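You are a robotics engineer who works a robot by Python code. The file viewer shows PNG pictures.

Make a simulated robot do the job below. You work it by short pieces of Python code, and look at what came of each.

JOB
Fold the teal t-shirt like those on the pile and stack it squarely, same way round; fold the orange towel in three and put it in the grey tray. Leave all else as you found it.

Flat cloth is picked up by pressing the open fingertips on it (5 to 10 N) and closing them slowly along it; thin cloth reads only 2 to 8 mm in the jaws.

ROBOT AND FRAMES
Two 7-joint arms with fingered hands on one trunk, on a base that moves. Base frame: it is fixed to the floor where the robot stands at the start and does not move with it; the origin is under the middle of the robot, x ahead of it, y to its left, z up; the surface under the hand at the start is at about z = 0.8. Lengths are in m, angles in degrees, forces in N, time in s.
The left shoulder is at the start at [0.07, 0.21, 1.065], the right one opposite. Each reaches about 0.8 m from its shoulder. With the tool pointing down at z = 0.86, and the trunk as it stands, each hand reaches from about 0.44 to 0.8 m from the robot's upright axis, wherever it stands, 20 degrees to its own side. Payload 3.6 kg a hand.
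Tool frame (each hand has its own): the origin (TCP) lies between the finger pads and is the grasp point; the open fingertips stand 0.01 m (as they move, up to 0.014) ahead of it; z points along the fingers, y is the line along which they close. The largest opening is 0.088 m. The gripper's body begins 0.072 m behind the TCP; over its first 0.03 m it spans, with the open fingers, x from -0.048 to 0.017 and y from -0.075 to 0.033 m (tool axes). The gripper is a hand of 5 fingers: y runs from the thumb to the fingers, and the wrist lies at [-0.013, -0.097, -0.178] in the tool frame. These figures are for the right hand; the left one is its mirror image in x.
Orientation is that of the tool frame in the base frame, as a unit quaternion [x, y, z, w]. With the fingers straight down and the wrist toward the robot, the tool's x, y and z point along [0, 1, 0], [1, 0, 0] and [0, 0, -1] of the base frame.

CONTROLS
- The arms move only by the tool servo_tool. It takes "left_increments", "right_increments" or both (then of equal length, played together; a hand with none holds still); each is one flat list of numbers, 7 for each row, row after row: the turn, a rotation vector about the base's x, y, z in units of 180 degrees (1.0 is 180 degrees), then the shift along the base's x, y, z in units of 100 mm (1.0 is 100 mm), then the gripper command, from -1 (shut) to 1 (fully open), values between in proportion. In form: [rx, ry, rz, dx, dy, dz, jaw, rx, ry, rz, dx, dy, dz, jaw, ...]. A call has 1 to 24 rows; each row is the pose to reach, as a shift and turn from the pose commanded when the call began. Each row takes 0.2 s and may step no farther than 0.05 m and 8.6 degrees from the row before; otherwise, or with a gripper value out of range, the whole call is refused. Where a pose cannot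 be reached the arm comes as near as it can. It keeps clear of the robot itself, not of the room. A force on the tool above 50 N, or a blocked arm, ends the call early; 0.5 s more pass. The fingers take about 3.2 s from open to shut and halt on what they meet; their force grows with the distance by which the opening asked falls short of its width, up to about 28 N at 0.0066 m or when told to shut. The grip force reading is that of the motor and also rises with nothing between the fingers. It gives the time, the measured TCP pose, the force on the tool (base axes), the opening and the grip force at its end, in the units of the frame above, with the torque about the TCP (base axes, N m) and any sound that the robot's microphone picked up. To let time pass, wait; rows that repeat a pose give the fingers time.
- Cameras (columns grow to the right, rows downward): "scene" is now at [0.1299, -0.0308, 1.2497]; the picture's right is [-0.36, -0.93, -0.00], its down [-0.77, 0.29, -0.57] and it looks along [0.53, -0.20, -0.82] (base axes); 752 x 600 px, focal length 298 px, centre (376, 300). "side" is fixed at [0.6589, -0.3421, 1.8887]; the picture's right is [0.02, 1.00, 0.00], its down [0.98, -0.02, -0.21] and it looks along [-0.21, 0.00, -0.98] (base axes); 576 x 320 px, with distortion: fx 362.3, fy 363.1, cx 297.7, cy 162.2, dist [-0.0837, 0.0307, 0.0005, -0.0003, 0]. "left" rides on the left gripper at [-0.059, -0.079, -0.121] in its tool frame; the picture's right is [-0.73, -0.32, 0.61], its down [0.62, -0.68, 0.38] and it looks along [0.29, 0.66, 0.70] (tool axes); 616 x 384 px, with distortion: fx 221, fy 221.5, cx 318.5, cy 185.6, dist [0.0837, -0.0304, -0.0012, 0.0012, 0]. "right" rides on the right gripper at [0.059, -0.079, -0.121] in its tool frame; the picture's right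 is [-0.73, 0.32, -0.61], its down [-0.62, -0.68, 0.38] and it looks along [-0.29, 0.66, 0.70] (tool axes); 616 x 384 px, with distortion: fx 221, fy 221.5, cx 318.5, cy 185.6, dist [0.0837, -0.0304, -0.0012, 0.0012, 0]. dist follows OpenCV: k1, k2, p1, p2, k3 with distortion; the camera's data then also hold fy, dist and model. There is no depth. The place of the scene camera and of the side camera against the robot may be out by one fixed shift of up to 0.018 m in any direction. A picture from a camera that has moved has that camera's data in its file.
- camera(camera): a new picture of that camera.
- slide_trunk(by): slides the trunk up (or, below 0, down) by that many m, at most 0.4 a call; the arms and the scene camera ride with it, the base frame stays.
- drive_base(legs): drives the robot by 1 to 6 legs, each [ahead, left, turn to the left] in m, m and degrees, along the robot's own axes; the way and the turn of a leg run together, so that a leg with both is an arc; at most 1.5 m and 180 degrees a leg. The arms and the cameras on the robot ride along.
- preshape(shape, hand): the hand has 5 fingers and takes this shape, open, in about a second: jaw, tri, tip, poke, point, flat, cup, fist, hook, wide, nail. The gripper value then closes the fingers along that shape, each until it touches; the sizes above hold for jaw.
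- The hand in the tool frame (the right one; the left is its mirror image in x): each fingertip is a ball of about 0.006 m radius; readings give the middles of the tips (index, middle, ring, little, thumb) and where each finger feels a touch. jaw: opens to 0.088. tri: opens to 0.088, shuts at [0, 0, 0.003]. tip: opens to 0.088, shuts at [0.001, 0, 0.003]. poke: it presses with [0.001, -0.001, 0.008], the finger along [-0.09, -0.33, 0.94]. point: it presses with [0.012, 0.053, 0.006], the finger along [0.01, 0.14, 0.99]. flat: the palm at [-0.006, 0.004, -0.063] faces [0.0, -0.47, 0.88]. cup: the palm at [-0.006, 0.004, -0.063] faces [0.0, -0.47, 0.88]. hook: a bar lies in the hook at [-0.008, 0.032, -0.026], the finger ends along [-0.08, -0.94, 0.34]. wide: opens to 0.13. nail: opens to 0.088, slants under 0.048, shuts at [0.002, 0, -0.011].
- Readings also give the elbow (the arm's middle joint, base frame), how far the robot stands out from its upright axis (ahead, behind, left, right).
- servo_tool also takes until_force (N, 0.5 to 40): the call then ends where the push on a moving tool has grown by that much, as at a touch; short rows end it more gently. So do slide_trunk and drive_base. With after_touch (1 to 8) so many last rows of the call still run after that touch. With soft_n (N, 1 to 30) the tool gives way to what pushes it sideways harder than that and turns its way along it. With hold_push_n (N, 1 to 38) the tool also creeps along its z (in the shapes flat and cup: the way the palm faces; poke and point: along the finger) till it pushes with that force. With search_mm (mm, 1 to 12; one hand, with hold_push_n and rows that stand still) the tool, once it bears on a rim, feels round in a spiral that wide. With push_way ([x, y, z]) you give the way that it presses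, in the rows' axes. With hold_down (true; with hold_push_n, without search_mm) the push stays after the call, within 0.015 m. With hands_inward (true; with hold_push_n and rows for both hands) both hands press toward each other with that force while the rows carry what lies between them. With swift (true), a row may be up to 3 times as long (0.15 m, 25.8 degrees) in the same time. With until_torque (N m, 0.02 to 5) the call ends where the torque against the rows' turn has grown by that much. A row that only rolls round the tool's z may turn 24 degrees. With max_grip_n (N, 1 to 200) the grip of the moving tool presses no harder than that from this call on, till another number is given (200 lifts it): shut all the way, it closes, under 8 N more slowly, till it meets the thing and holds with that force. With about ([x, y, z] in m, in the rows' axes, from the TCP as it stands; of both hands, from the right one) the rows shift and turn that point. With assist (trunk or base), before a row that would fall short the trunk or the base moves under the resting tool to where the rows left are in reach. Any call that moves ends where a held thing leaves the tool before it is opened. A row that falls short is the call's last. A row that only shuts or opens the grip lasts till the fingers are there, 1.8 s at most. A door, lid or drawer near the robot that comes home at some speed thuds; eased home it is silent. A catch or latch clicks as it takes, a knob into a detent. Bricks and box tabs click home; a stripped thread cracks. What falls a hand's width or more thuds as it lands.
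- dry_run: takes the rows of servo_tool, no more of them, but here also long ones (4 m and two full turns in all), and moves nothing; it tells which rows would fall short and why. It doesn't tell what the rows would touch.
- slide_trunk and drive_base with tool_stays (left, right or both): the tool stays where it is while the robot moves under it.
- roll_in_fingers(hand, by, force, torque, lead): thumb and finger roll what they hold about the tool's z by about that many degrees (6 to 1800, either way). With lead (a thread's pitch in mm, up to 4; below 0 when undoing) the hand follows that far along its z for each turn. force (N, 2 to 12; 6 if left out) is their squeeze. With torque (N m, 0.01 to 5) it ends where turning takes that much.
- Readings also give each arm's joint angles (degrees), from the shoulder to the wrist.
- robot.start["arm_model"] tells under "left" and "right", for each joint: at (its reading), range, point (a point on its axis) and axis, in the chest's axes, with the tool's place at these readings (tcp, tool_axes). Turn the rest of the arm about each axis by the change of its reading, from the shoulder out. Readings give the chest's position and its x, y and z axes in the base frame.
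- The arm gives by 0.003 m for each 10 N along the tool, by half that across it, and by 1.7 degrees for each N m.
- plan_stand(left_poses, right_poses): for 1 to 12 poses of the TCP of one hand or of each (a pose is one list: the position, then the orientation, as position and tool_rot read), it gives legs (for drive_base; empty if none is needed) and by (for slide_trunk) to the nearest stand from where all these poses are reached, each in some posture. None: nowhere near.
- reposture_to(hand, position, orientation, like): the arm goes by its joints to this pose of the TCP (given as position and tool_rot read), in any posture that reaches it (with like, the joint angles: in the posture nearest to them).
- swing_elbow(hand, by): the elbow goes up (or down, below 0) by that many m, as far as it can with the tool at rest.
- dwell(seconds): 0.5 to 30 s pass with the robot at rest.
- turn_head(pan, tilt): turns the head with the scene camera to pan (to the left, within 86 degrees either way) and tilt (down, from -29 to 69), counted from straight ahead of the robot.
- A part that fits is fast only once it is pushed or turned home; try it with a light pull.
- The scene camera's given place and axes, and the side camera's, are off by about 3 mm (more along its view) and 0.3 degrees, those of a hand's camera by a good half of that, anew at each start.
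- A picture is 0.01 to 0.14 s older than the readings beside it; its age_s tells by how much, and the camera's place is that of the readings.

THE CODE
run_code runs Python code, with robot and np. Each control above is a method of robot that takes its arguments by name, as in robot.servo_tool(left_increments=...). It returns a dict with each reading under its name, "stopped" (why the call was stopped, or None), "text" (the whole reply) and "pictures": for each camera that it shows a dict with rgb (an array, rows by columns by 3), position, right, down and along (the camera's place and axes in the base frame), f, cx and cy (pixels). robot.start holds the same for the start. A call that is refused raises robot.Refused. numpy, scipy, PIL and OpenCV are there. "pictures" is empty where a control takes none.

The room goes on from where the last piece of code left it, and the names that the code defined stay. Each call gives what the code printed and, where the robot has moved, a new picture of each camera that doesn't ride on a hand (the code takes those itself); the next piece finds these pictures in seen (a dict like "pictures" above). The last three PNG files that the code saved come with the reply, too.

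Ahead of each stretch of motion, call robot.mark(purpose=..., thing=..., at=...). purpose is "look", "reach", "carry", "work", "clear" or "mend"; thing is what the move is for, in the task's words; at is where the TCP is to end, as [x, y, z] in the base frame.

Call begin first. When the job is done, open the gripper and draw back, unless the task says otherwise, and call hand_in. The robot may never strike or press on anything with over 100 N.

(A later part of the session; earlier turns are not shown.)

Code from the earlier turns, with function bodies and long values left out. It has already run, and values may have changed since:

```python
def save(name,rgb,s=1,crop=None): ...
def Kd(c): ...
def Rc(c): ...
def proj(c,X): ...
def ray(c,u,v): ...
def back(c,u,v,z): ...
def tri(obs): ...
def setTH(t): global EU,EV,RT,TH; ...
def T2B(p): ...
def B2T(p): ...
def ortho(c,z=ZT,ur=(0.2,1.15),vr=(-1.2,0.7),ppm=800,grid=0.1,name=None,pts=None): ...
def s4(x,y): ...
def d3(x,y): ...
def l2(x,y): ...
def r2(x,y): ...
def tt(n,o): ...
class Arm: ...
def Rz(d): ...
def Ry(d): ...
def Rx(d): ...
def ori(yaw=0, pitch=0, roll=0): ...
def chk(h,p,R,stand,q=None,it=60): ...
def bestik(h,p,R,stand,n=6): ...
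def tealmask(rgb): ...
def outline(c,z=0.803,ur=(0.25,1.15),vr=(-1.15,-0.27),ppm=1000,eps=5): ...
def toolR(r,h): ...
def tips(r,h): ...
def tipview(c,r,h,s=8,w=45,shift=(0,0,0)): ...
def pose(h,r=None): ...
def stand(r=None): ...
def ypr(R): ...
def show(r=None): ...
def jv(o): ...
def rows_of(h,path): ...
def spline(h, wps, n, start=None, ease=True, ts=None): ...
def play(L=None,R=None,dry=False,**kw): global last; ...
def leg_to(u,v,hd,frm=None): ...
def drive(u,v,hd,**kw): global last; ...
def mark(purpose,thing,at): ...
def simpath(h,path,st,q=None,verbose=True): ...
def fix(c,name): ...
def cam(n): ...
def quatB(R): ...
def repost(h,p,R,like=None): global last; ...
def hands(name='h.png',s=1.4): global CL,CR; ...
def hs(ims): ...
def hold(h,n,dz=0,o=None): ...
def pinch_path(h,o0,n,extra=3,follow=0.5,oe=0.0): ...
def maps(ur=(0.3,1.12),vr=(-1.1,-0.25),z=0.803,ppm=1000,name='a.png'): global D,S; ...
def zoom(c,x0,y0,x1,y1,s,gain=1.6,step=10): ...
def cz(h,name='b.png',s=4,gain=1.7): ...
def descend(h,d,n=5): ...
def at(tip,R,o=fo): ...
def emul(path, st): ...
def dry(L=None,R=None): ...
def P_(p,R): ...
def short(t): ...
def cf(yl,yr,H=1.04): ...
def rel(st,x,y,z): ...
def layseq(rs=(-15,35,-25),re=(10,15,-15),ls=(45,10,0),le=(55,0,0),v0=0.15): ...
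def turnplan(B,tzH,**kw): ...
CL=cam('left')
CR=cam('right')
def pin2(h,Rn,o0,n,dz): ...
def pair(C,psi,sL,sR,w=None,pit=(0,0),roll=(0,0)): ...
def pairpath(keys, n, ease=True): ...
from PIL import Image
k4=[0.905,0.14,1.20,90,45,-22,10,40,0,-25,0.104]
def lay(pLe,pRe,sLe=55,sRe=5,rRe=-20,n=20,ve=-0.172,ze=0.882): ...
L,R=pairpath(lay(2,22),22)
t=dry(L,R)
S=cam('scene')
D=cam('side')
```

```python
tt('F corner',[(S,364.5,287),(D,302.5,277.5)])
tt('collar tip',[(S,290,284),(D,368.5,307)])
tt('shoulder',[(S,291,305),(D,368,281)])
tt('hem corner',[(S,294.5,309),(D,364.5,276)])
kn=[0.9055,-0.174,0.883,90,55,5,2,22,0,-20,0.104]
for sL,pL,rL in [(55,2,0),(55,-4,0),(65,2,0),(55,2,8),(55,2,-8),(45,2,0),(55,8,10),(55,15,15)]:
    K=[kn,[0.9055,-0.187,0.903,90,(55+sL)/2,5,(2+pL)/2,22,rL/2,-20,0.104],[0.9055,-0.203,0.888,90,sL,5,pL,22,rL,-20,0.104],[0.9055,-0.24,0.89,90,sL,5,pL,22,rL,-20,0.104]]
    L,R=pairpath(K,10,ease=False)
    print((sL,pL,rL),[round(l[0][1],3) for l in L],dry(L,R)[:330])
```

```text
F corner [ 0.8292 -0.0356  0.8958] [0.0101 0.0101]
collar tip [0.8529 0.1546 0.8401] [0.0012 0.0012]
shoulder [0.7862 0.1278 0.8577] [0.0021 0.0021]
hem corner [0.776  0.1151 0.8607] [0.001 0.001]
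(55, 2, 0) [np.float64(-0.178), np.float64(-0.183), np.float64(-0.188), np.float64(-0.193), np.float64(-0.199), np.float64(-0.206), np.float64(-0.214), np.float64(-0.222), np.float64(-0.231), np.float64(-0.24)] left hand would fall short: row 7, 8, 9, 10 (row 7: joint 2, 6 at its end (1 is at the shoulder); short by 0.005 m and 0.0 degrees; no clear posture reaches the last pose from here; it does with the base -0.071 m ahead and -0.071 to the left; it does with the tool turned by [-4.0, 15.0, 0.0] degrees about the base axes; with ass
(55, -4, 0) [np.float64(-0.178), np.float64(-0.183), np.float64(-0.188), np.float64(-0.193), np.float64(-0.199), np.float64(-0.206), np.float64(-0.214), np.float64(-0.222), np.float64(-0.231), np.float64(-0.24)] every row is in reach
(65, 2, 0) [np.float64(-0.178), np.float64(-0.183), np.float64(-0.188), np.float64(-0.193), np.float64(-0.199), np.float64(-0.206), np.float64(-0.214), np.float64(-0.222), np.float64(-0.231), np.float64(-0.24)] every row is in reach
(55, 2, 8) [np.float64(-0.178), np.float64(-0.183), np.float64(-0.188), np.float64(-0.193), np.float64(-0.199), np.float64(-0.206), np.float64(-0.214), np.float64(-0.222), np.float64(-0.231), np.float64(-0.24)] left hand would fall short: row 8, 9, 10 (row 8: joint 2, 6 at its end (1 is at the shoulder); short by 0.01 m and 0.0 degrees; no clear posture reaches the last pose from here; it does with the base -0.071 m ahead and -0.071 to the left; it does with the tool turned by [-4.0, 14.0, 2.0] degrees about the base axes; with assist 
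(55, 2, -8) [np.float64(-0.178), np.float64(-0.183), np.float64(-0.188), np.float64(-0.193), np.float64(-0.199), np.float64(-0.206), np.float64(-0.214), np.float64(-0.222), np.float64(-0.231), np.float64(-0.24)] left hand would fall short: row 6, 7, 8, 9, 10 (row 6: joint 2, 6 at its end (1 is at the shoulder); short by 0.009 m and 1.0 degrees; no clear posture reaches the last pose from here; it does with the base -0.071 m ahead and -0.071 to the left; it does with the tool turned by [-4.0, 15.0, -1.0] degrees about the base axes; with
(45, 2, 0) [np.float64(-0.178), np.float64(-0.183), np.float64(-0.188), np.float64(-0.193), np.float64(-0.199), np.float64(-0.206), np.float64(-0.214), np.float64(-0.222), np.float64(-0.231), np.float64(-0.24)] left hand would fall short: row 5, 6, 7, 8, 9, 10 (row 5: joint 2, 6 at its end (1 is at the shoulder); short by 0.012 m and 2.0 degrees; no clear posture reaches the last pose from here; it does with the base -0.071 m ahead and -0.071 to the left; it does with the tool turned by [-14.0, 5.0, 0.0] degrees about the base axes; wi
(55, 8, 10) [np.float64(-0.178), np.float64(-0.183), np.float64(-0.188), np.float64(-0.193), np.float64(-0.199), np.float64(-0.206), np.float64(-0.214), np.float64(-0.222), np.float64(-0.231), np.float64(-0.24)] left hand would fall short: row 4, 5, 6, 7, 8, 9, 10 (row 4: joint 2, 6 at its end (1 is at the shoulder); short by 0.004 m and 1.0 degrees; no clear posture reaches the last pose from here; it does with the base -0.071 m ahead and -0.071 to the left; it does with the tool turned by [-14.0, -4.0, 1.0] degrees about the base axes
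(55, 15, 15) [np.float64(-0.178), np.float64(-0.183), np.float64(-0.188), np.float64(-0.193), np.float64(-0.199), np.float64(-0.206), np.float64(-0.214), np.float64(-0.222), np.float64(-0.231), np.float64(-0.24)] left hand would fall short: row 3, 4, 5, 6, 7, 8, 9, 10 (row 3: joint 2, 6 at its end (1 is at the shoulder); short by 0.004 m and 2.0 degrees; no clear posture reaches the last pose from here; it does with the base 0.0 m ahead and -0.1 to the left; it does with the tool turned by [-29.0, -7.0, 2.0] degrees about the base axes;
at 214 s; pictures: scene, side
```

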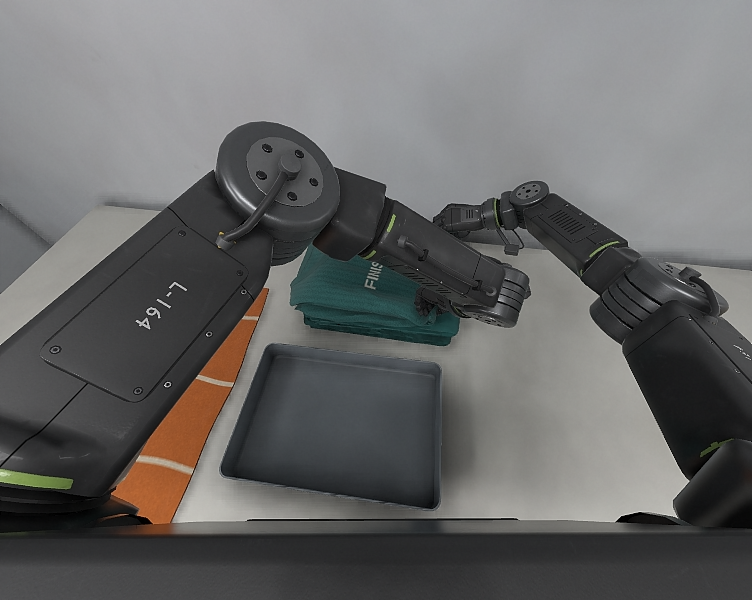

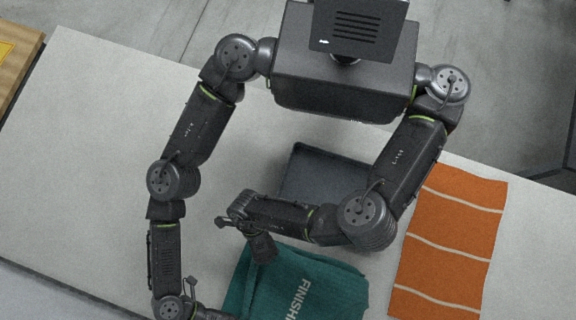

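```python
ke=[0.9055,-0.205,0.890,90,57,5,0,22,0,-20,0.104]
K=[kn,[0.9055,-0.188,0.900,90,56,5,1,22,0,-20,0.104],ke]
L,R=pairpath(K,6)
t=dry(L,R);print(t)
if 'every row is in reach' in t:
    play(L,R); hands()
    S=cam('scene');D=cam('side')
    Image.fromarray(np.clip(hs([ortho(c,0.865,(0.70,1.10),(-0.28,0.2),1900,0.05) for c in (D,S)])*1.3,0,255).astype(np.uint8)).save('a.png')
```

```text
every row is in reach
t 216.1 stopped: None stand [ 0.329 -0.126  8.37   0.129]
  left [ 0.8012 -0.2058  0.8892] [32.7 -0.1  0.2] F [2.2 1.8 0.7] open 0.0007 grip 22.0 q [  97  -20 -121   79   72  -81  130] elb [0.66 0.   1.21]
  right [ 1.0099 -0.2055  0.8895] [102.6  18.7 -23. ] F [-1.1  0.3  0.2] open 0.0009 grip 22.2 q [  65   30  -68   41  130  -63 -112] elb [ 0.7  -0.42  1.08]
at 216 s; pictures: scene, side, h.png, a.png
```

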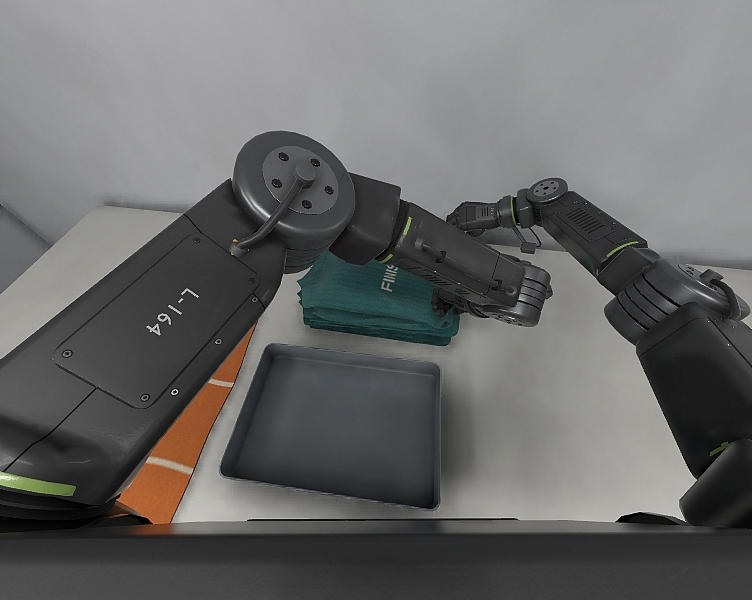

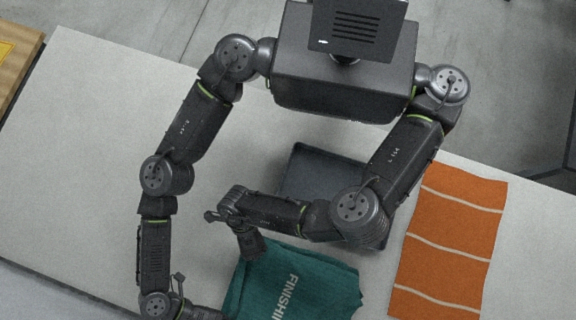

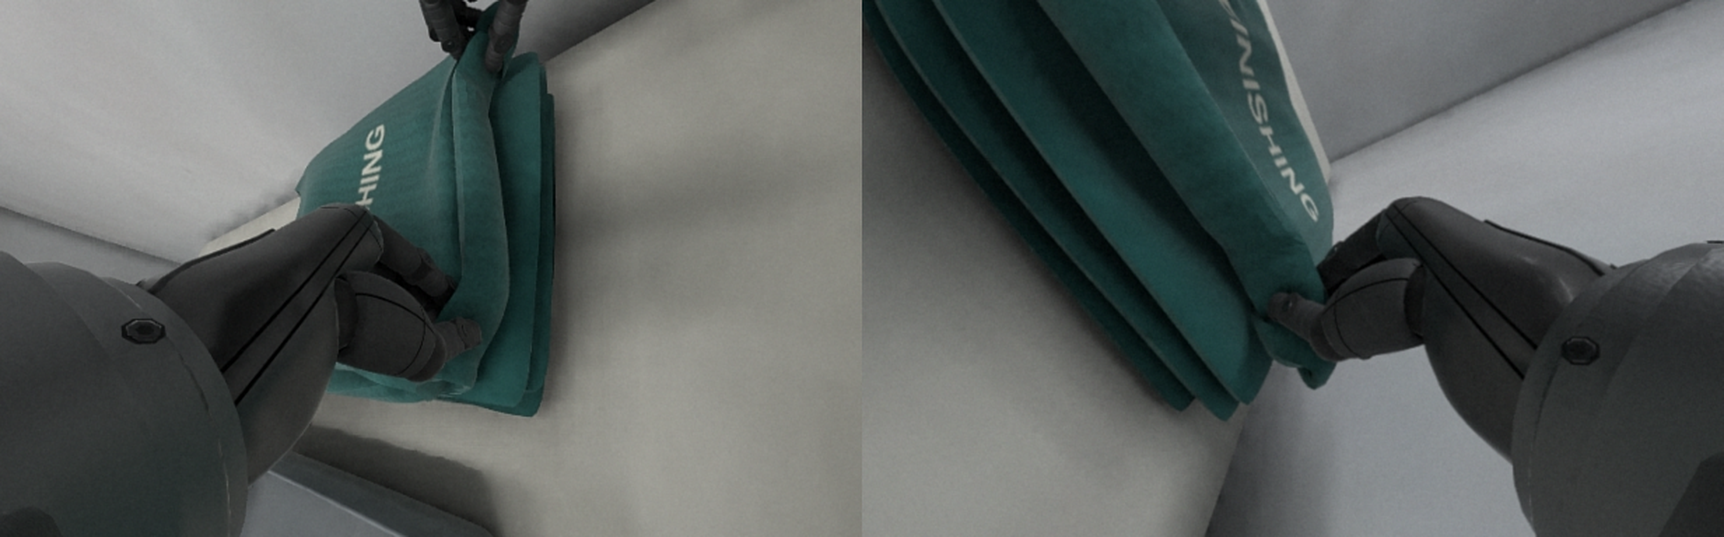

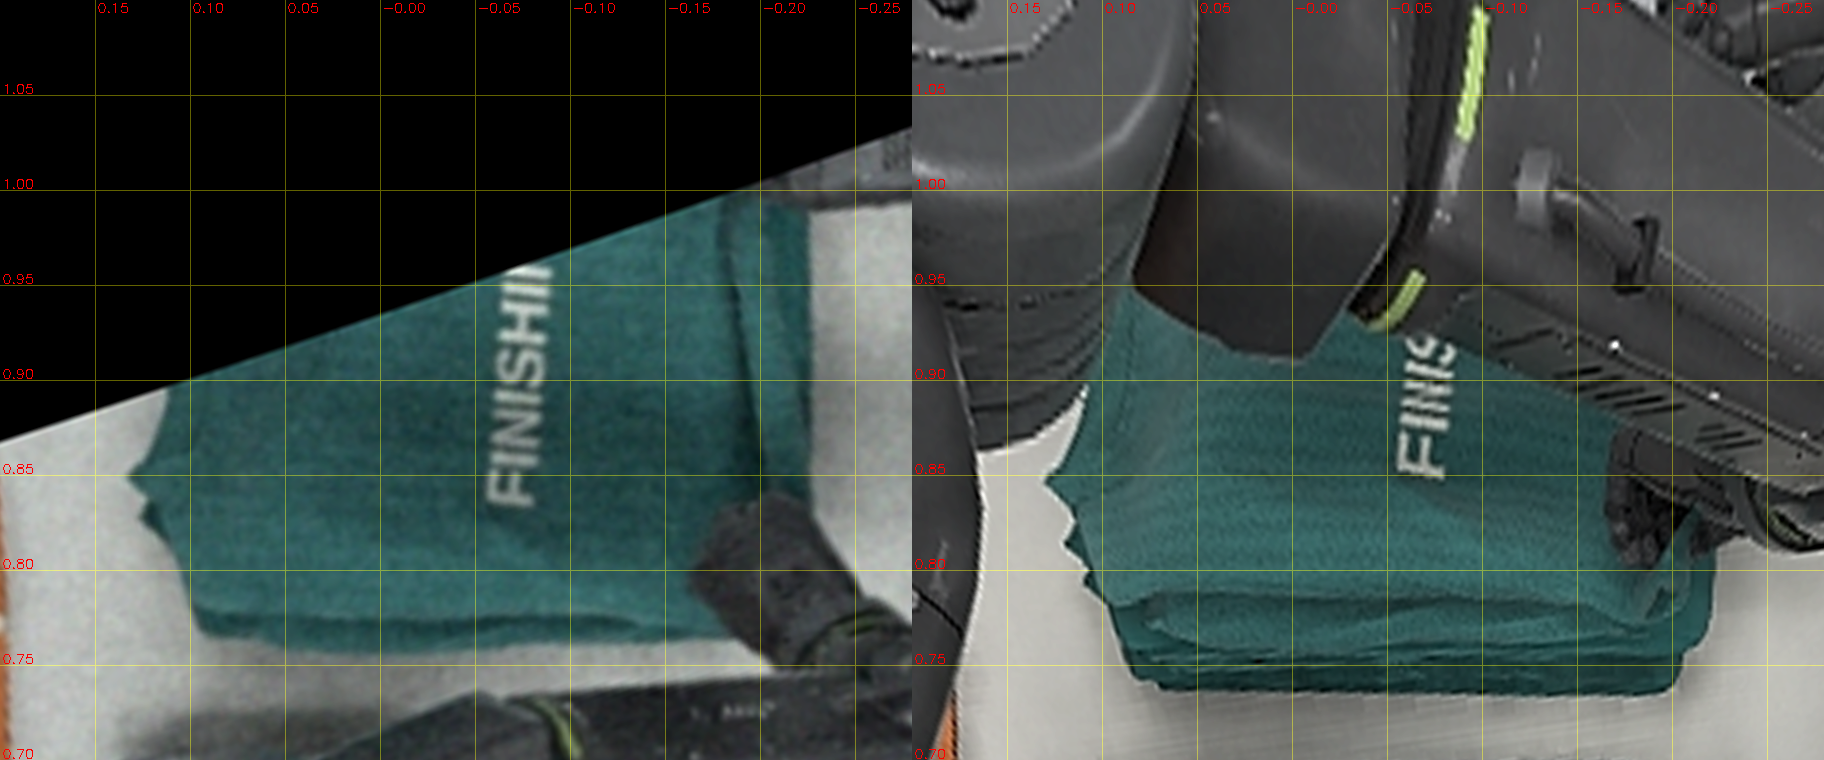

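```python
mark('clear','teal t-shirt',[0.905,-0.27,0.95])
k7=[0.9055,-0.228,0.893,90,62,5,-1,22,0,-20,0.107]
L,R=pairpath([ke,k7],8,ease=False)
os_=np.linspace(0.008,0.042,8)
L=[(p,r,o) for (p,r,_),o in zip(L,os_)];R=[(p,r,o) for (p,r,_),o in zip(R,os_)]
# hold the place for the first rows while the pinch loosens
f=np.array([0,0.05,0.15,0.3,0.48,0.66,0.84,1.0])
ps=[pair(q[:3],q[3],q[4],q[5],q[10],q[6:8],q[8:10]) for q in [np.array(ke)+(np.array(k7)-np.array(ke))*x for x in f]]
L=[(p[0][0],p[0][1],o) for p,o in zip(ps,os_)];R=[(p[1][0],p[1][1],o) for p,o in zip(ps,os_)]
t=dry(L,R);print(t)
if 'every row is in reach' in t:
    play(L,R); hands()
    S=cam('scene');D=cam('side')
    Image.fromarray(np.clip(hs([ortho(c,0.865,(0.70,1.10),(-0.28,0.2),1900,0.05) for c in (D,S)])*1.3,0,255).astype(np.uint8)).save('a.png')
```

```text
every row is in reach
t 219.0 stopped: None stand [ 0.329 -0.126  8.37   0.13 ]
  left [ 0.799  -0.2277  0.8925] [27.8 -0.8 -1. ] F [0.3 0.  0. ] open 0.0396 grip 0.1 q [  94  -20 -117   78   67  -81  126] elb [0.66 0.   1.2 ]
  right [ 1.0122 -0.2275  0.893 ] [103.   18.6 -23.1] F [0.5 0.6 0.1] open 0.0402 grip 0.0 q [  65   31  -67   38  131  -66 -114] elb [ 0.7  -0.42  1.09]
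at 219 s; pictures: scene, side, h.png, a.png
```

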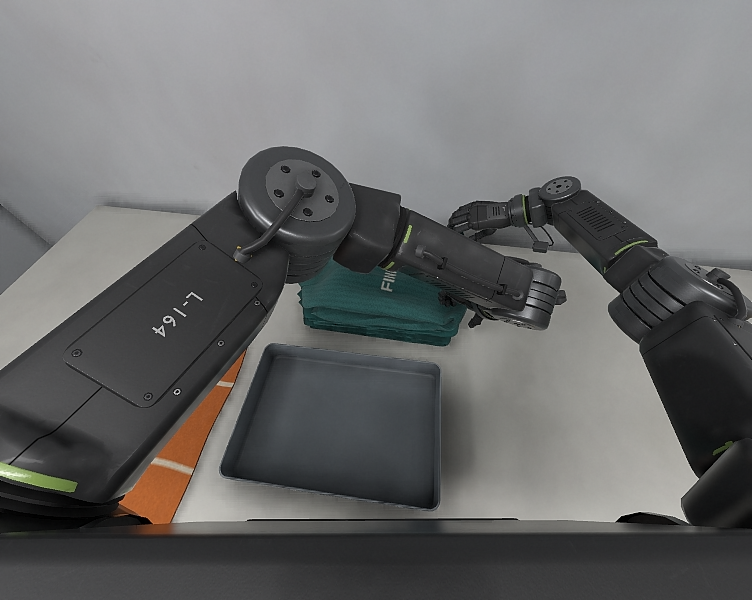

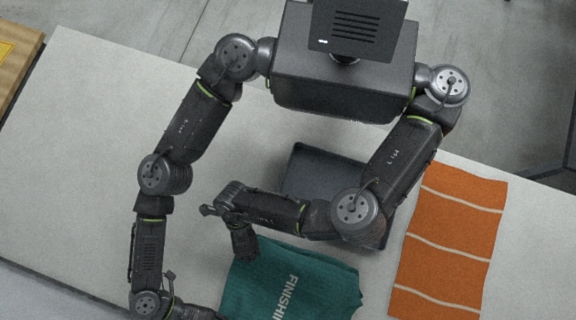

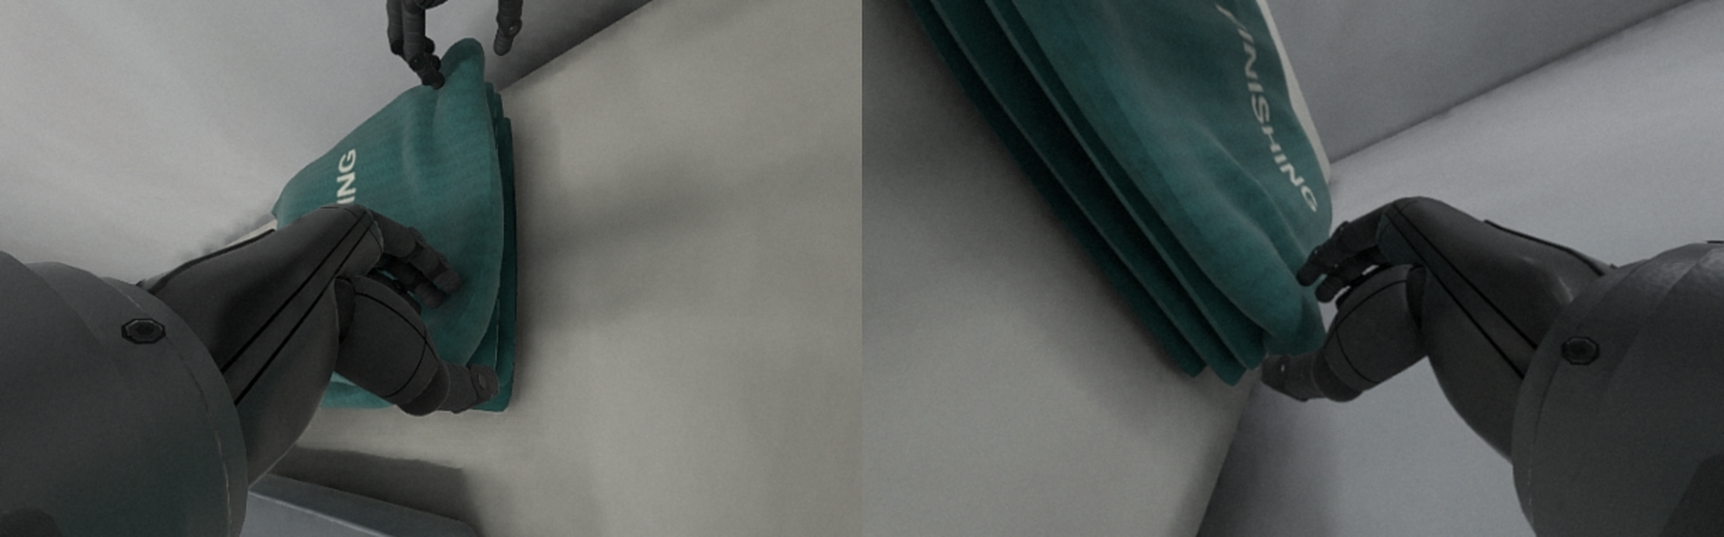

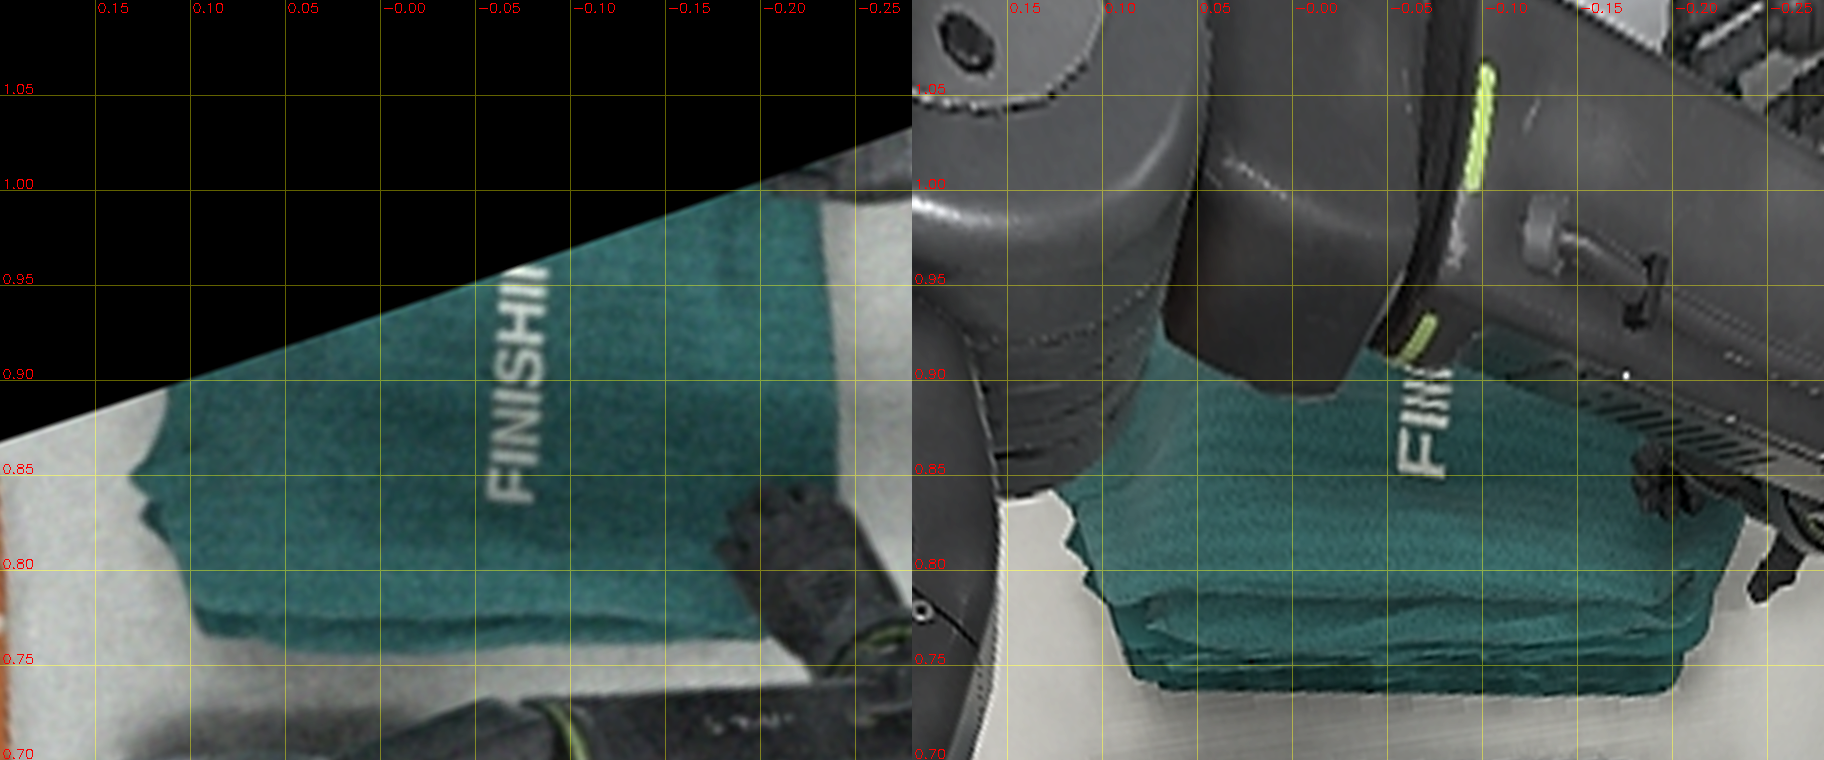

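```python
s0=stand()
def relp(st,x,y,z,yaw,pit=0,roll=0,o=0.042): return (rel(st,x,y,z),ori(st[2]+yaw,pit,roll),o)
pl,Rl=pose('left');pr,Rr=pose('right')
upL=(pl+[0,0.0,0.05],Rl,0.042);upR=(pr+[-0.005,-0.01,0.05],Rr,0.042)
nL=relp(s0,0.56,0.14,0.98,-10,10);nR=relp(s0,0.56,-0.14,0.98,10,10)
L=spline('left',[upL,nL],16);R=spline('right',[upR,nR],16)
print(dry(L,R))
for st in [(0.12,0.34,0,0.13),(0.15,0.34,0,0.13),(0.10,0.34,0,0.08),(0.05,0.34,0,0.13),(0.05,0.34,0,0.08)]:
    for nm,seq in [('f1',[(0.83,0.86,1),(0.83,0.811,1),(0.72,0.90,10),(0.59,0.83,25)]),('f2',[(0.42,0.87,1),(0.42,0.811,1),(0.54,0.90,0),(0.655,0.835,-10),(0.70,0.82,0)])]:
        LL=[upL,nL]+[(np.array([u,0.345+0.1,z]),ori(0,p),0.042) for u,z,p in seq]
        RR=[upR,nR]+[(np.array([u,0.345-0.1,z]),ori(0,p),0.042) for u,z,p in seq]
        sts=[s0,s0]+[st]*len(seq)
        print(st,nm,' | '.join(l[:150] for l in dry(emul(LL,sts),emul(RR,sts)).split('\n')))
```

```text
every row is in reach
(0.12, 0.34, 0, 0.13) f1 every row is in reach
(0.12, 0.34, 0, 0.13) f2 left hand would fall short: row 3, 4 (row 3: joint 4, 6 at its end (1 is at the shoulder); short by 0.076 m and 3.0 degrees; another posture of the ar | right hand would fall short: row 3, 4 (row 3: joint 4, 6 at its end (1 is at the shoulder); short by 0.071 m and 3.0 degrees; the last pose is in reac
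(0.15, 0.34, 0, 0.13) f1 left hand would fall short: row 6 (row 6: joint 3, 6 at its end (1 is at the shoulder); short by 0.034 m and 4.0 degrees; another posture of the arm r
(0.15, 0.34, 0, 0.13) f2 left hand would fall short: row 3, 4, 5 (row 3: joint 4, 6 at its end (1 is at the shoulder); short by 0.12 m and 5.0 degrees; another posture of the  | right hand would fall short: row 3, 4, 5 (row 3: joint 4, 6 at its end (1 is at the shoulder); short by 0.117 m and 5.0 degrees; the last pose is in r
(0.1, 0.34, 0, 0.08) f1 every row is in reach
(0.1, 0.34, 0, 0.08) f2 left hand would fall short: row 3, 4 (row 3: joint 4 at its end (1 is at the shoulder); short by 0.074 m and 4.0 degrees; another posture of the arm r | right hand would fall short: row 3, 4 (row 3: joint 4, 6 at its end (1 is at the shoulder); short by 0.07 m and 3.0 degrees; another posture of the ar
(0.05, 0.34, 0, 0.13) f1 left hand would fall short: row 3, 4 (row 3: the arm is stretched; short by 0.033 m and 2.0 degrees; another posture of the arm reaches the last pose; | right hand would fall short: row 3, 4 (row 3: the arm is stretched; short by 0.035 m and 2.0 degrees; another posture of the arm reaches the last pose
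(0.05, 0.34, 0, 0.13) f2 every row is in reach
(0.05, 0.34, 0, 0.08) f1 left hand would fall short: row 3, 4 (row 3: the arm is stretched; short by 0.022 m and 1.0 degrees; another posture of the arm reaches the last pose; | right hand would fall short: row 3, 4 (row 3: the arm is stretched; short by 0.024 m and 1.0 degrees; the last pose is in reach with the trunk moved b
(0.05, 0.34, 0, 0.08) f2 every row is in reach
at 219 s; pictures: scene, side
```

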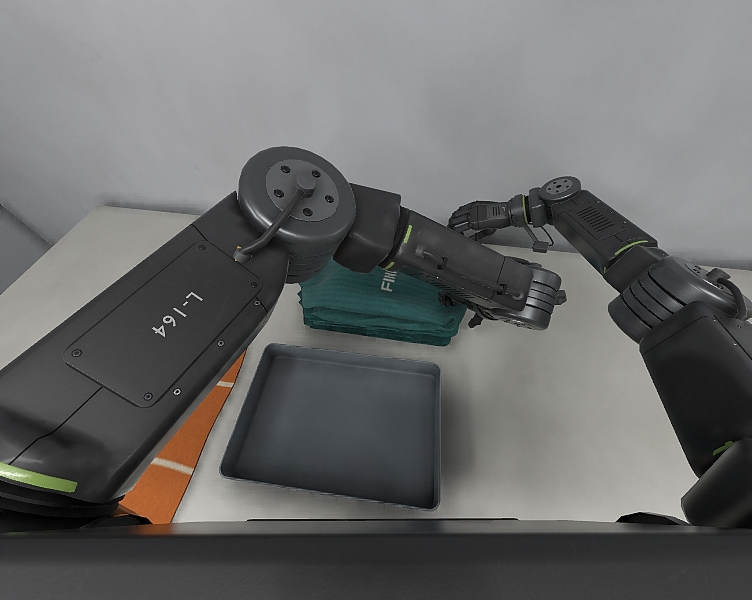

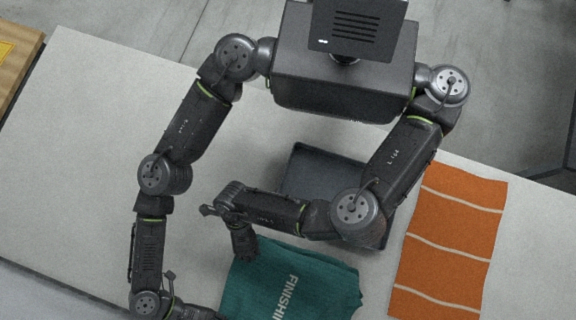

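```python
mark('clear','teal t-shirt',nL[0])
L=spline('left',[upL,nL],16);R=spline('right',[upR,nR],16)
play(L,R); hands()
S=cam('scene');D=cam('side')
Image.fromarray(zoom(S,270,200,490,360,7).astype(np.uint8)).save('z.png')
Image.fromarray(np.clip(hs([ortho(c,0.865,(0.70,1.10),(-0.28,0.2),1900,0.05) for c in (D,S)])*1.3,0,255).astype(np.uint8)).save('a.png')
```

```text
t 223.5 stopped: None stand [ 0.329 -0.126  8.37   0.129]
  left [0.862  0.0943 0.9801] [-1.4  9.9 -0.4] F [ 0.2 -0.2 -0.6] open 0.0396 grip 0.0 q [ 110   44 -125  115   41  -49   87] elb [0.57 0.32 1.26]
  right [ 0.9029 -0.1826  0.9803] [18.5  9.6  0.1] F [ 0.2  0.5 -0.3] open 0.0403 grip 0.1 q [ 82  50 -91 115  40 -62  68] elb [ 0.68 -0.51  1.16]
at 224 s; pictures: scene, side, h.png, z.png, a.png
```

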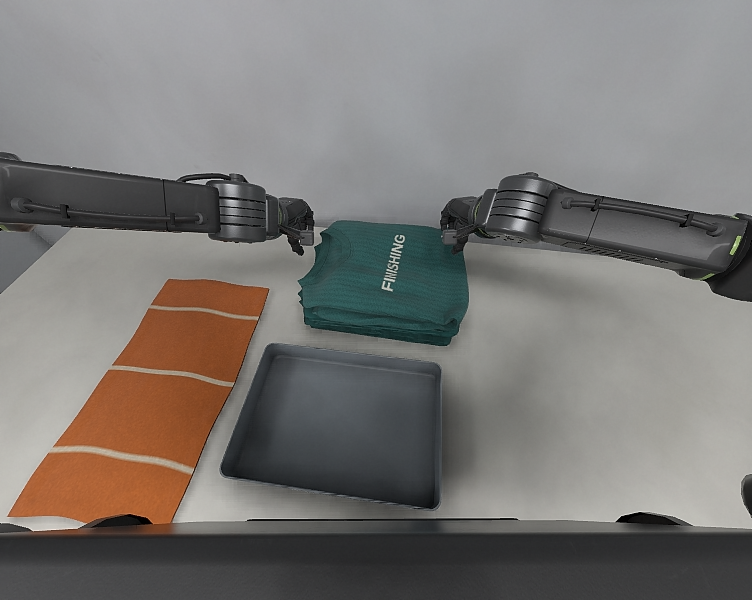

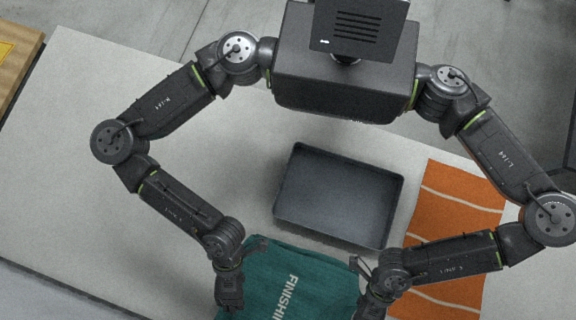

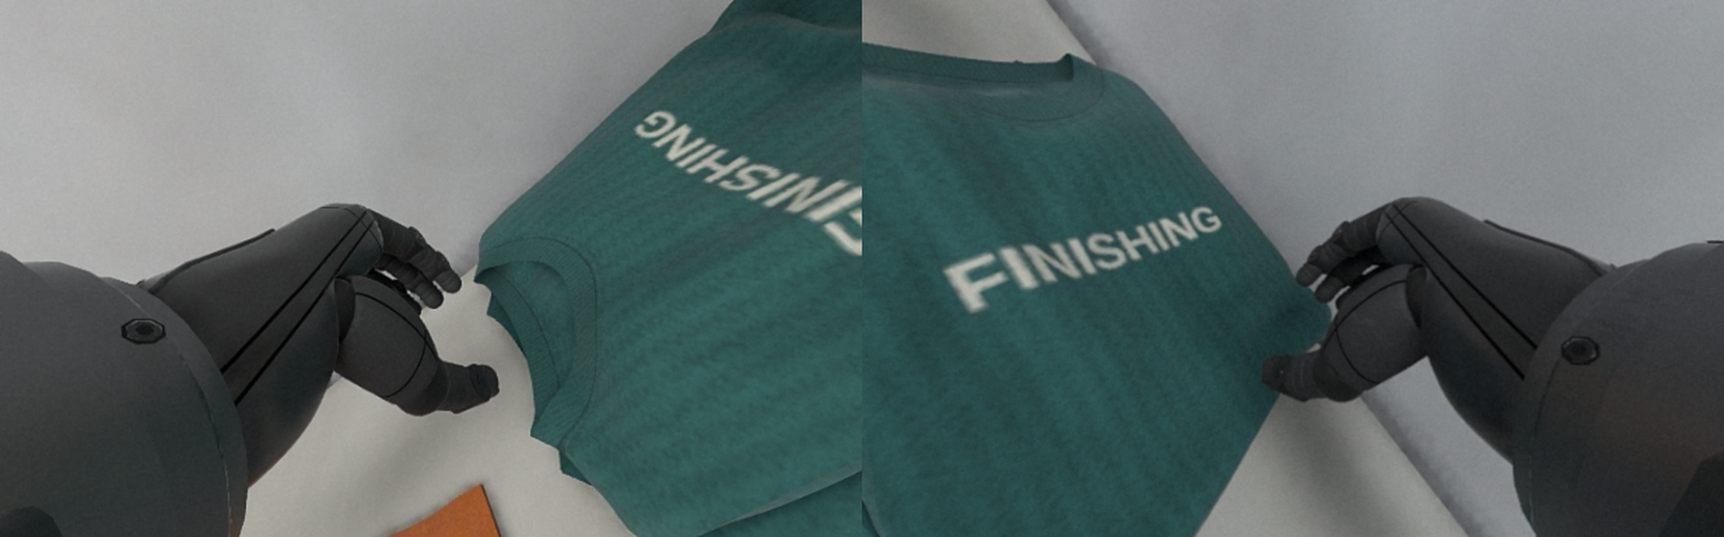

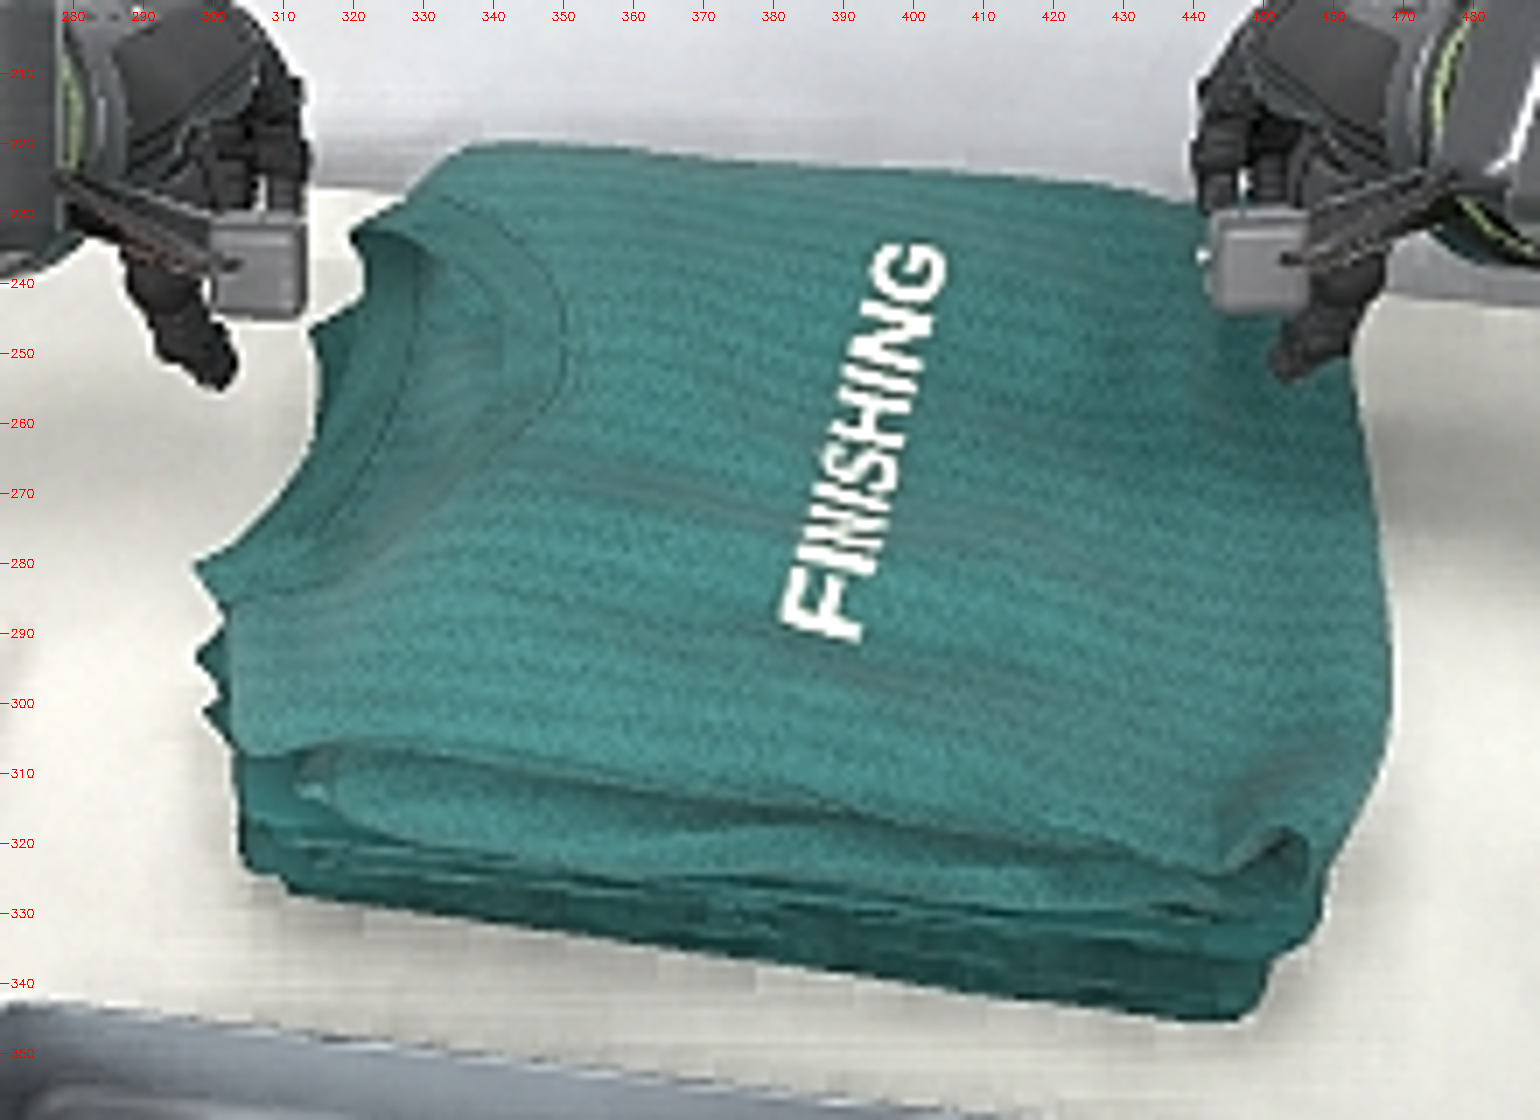

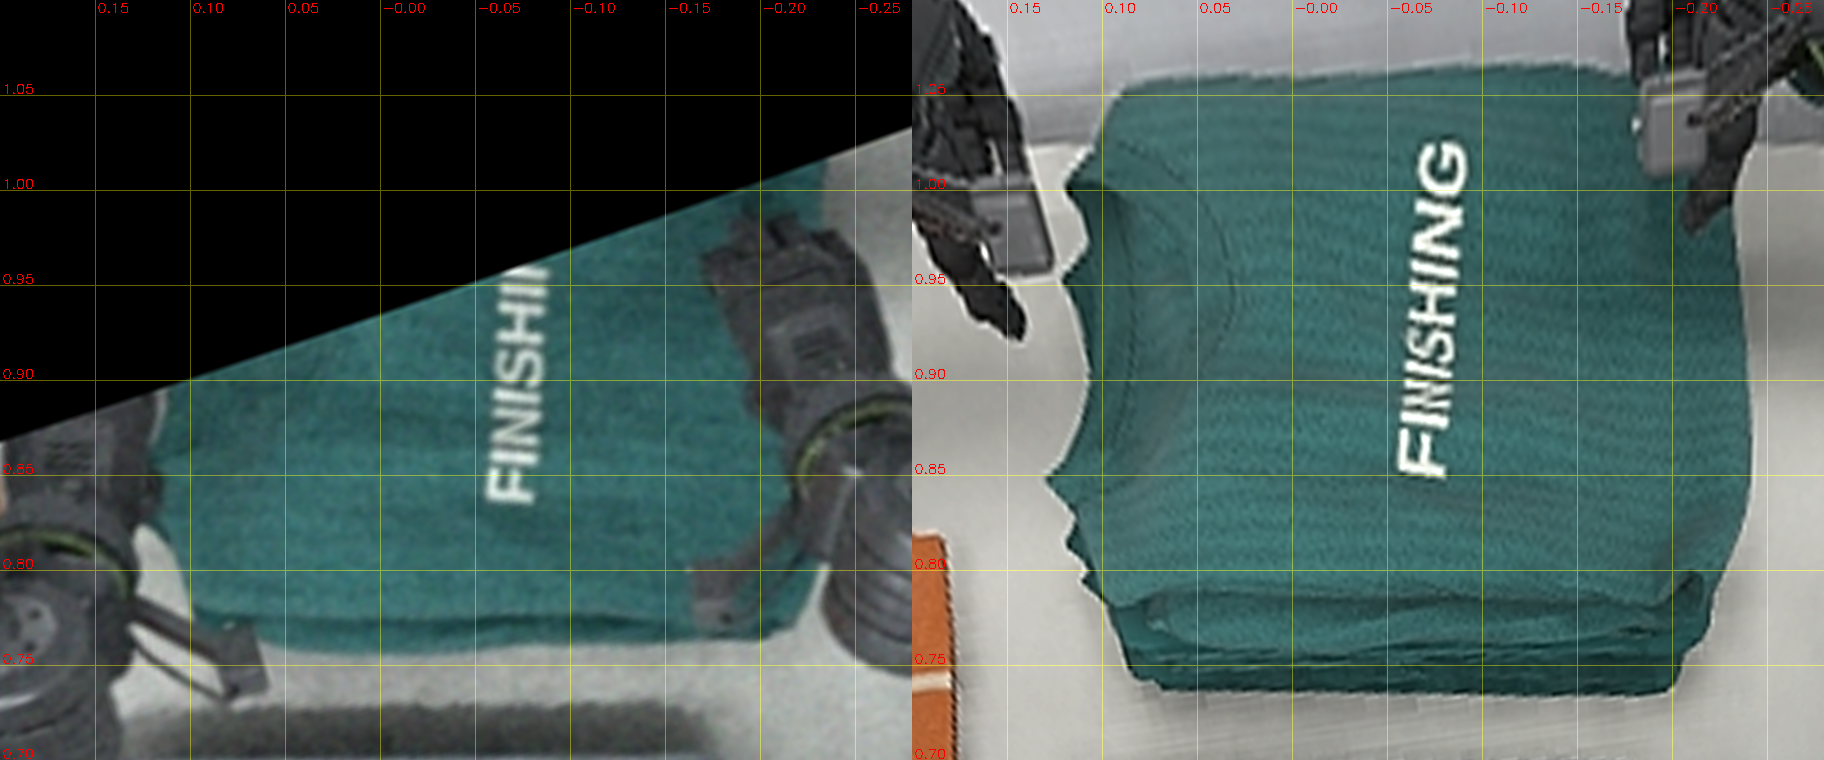

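```python
Image.fromarray(hs([zoom(CL,320,0,616,384,2.5),zoom(CR,0,0,360,384,2.5)]).astype(np.uint8)).save('z2.png')
tt('collar tip far',[(S,319.5,233),(CL,340,197),(CR,147,38)])
tt('collar tip near',[(S,297.5,280.5),(CL,379,309)])
tt('G',[(S,399,235),(CL,455,90),(CR,256,156)])
tt('F top',[(S,381,288),(CR,58,192)])
```

```text
Traceback (most recent call last):
  File "code89", line 1, in <module>
    Image.fromarray(hs([zoom(CL,320,0,616,384,2.5),zoom(CR,0,0,360,384,2.5)]).astype(np.uint8)).save('z2.png')
                        ~~~~^^^^^^^^^^^^^^^^^^^^^^
  File "code25", line 3, in zoom
    im=np.array(Image.fromarray(np.clip(c['rgb']*gain,0,255).astype(np.uint8)).crop((x0,y0,x1,y1)).resize(((x1-x0)*s,(y1-y0)*s),Image.BICUBIC))
                ~~~~~~~~~~~~~~~~~~~~~~~~~~~~~~~~~~~~~~~~~~~~~~~~~~~~~~~~~~~~~~~~~~~~~~~~~~~~~~~~~~~~~~~~~^^^^^^^^^^^^^^^^^^^^^^^^^^^^^^^^^^^^^
TypeError: 'float' object cannot be interpreted as an integer
at 224 s; pictures: none, as the robot has not moved
```

```python
Image.fromarray(hs([zoom(CL,320,0,616,384,3),zoom(CR,0,0,360,384,3)]).astype(np.uint8)).save('z2.png')
tt('collar tip far',[(S,319.5,233),(CL,340,197),(CR,147,38)])
tt('collar tip near',[(S,297.5,280.5),(CL,379,309)])
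tt('G',[(S,399,235),(CL,455,90),(CR,256,156)])
tt('F top',[(S,381,288),(CR,58,192)])
```

```text
collar tip far [1.011 0.12  0.859] [0.0037 0.0024 0.0031]
collar tip near [0.8487 0.1307 0.8627] [0.0007 0.0007]
G [ 1.0147 -0.0817  0.8735] [0.004  0.0029 0.0041]
F top [ 0.8416 -0.0576  0.8794] [0.0008 0.0008]
at 224 s; pictures: z2.png
```

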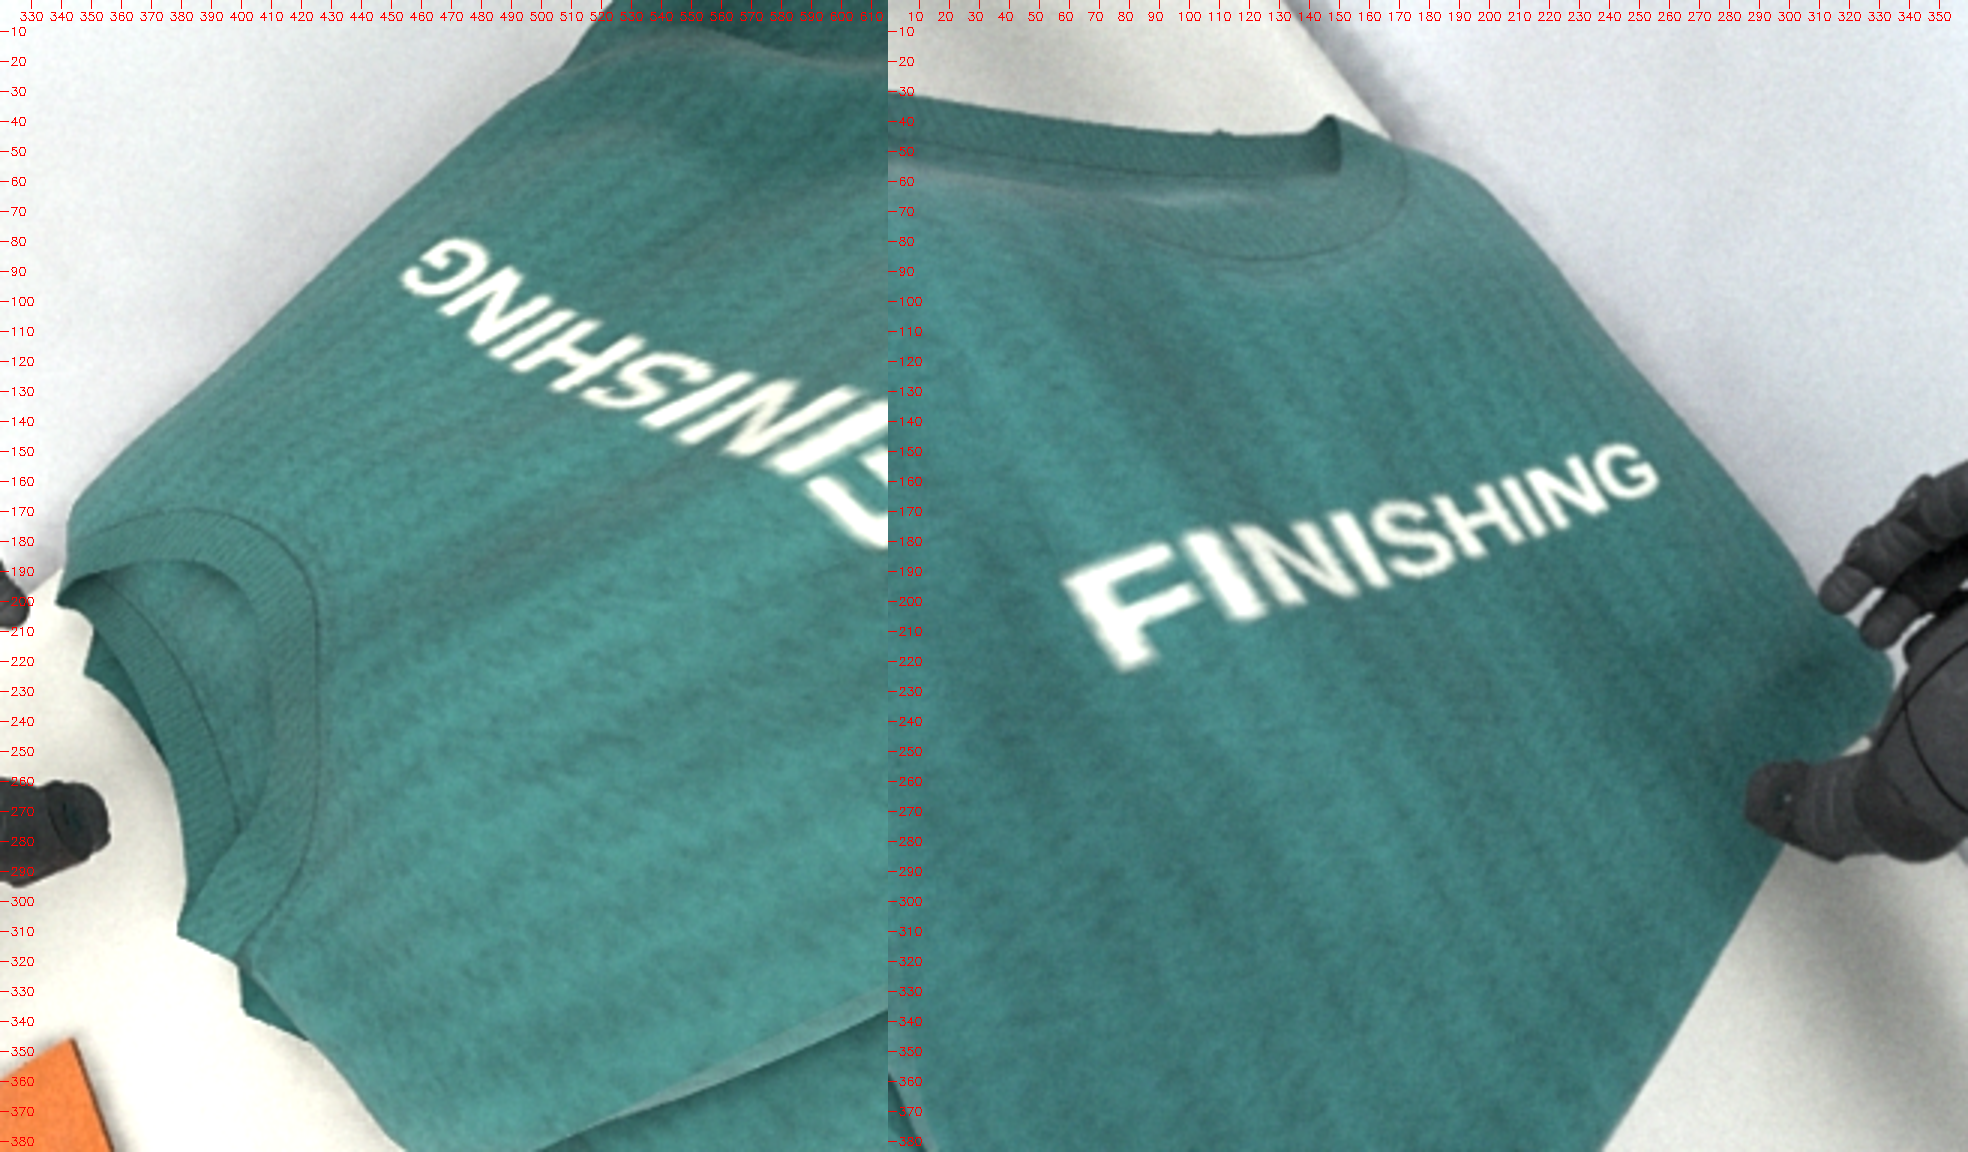

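```python
robot.mark(purpose='look',thing='furniture beside the orange towel',at=[float(x) for x in T2B(pose('left')[0])])
r=robot.turn_head(pan=80,tilt=40)
S=cam('scene');D=cam('side')
Image.fromarray(S['rgb']).resize((1504,1200)).save('s.png')
print(B2T(S['position']))
```

```text
[ 0.38713965 -0.01509178  1.4033    ]
at 225 s; pictures: scene, side, s.png
```

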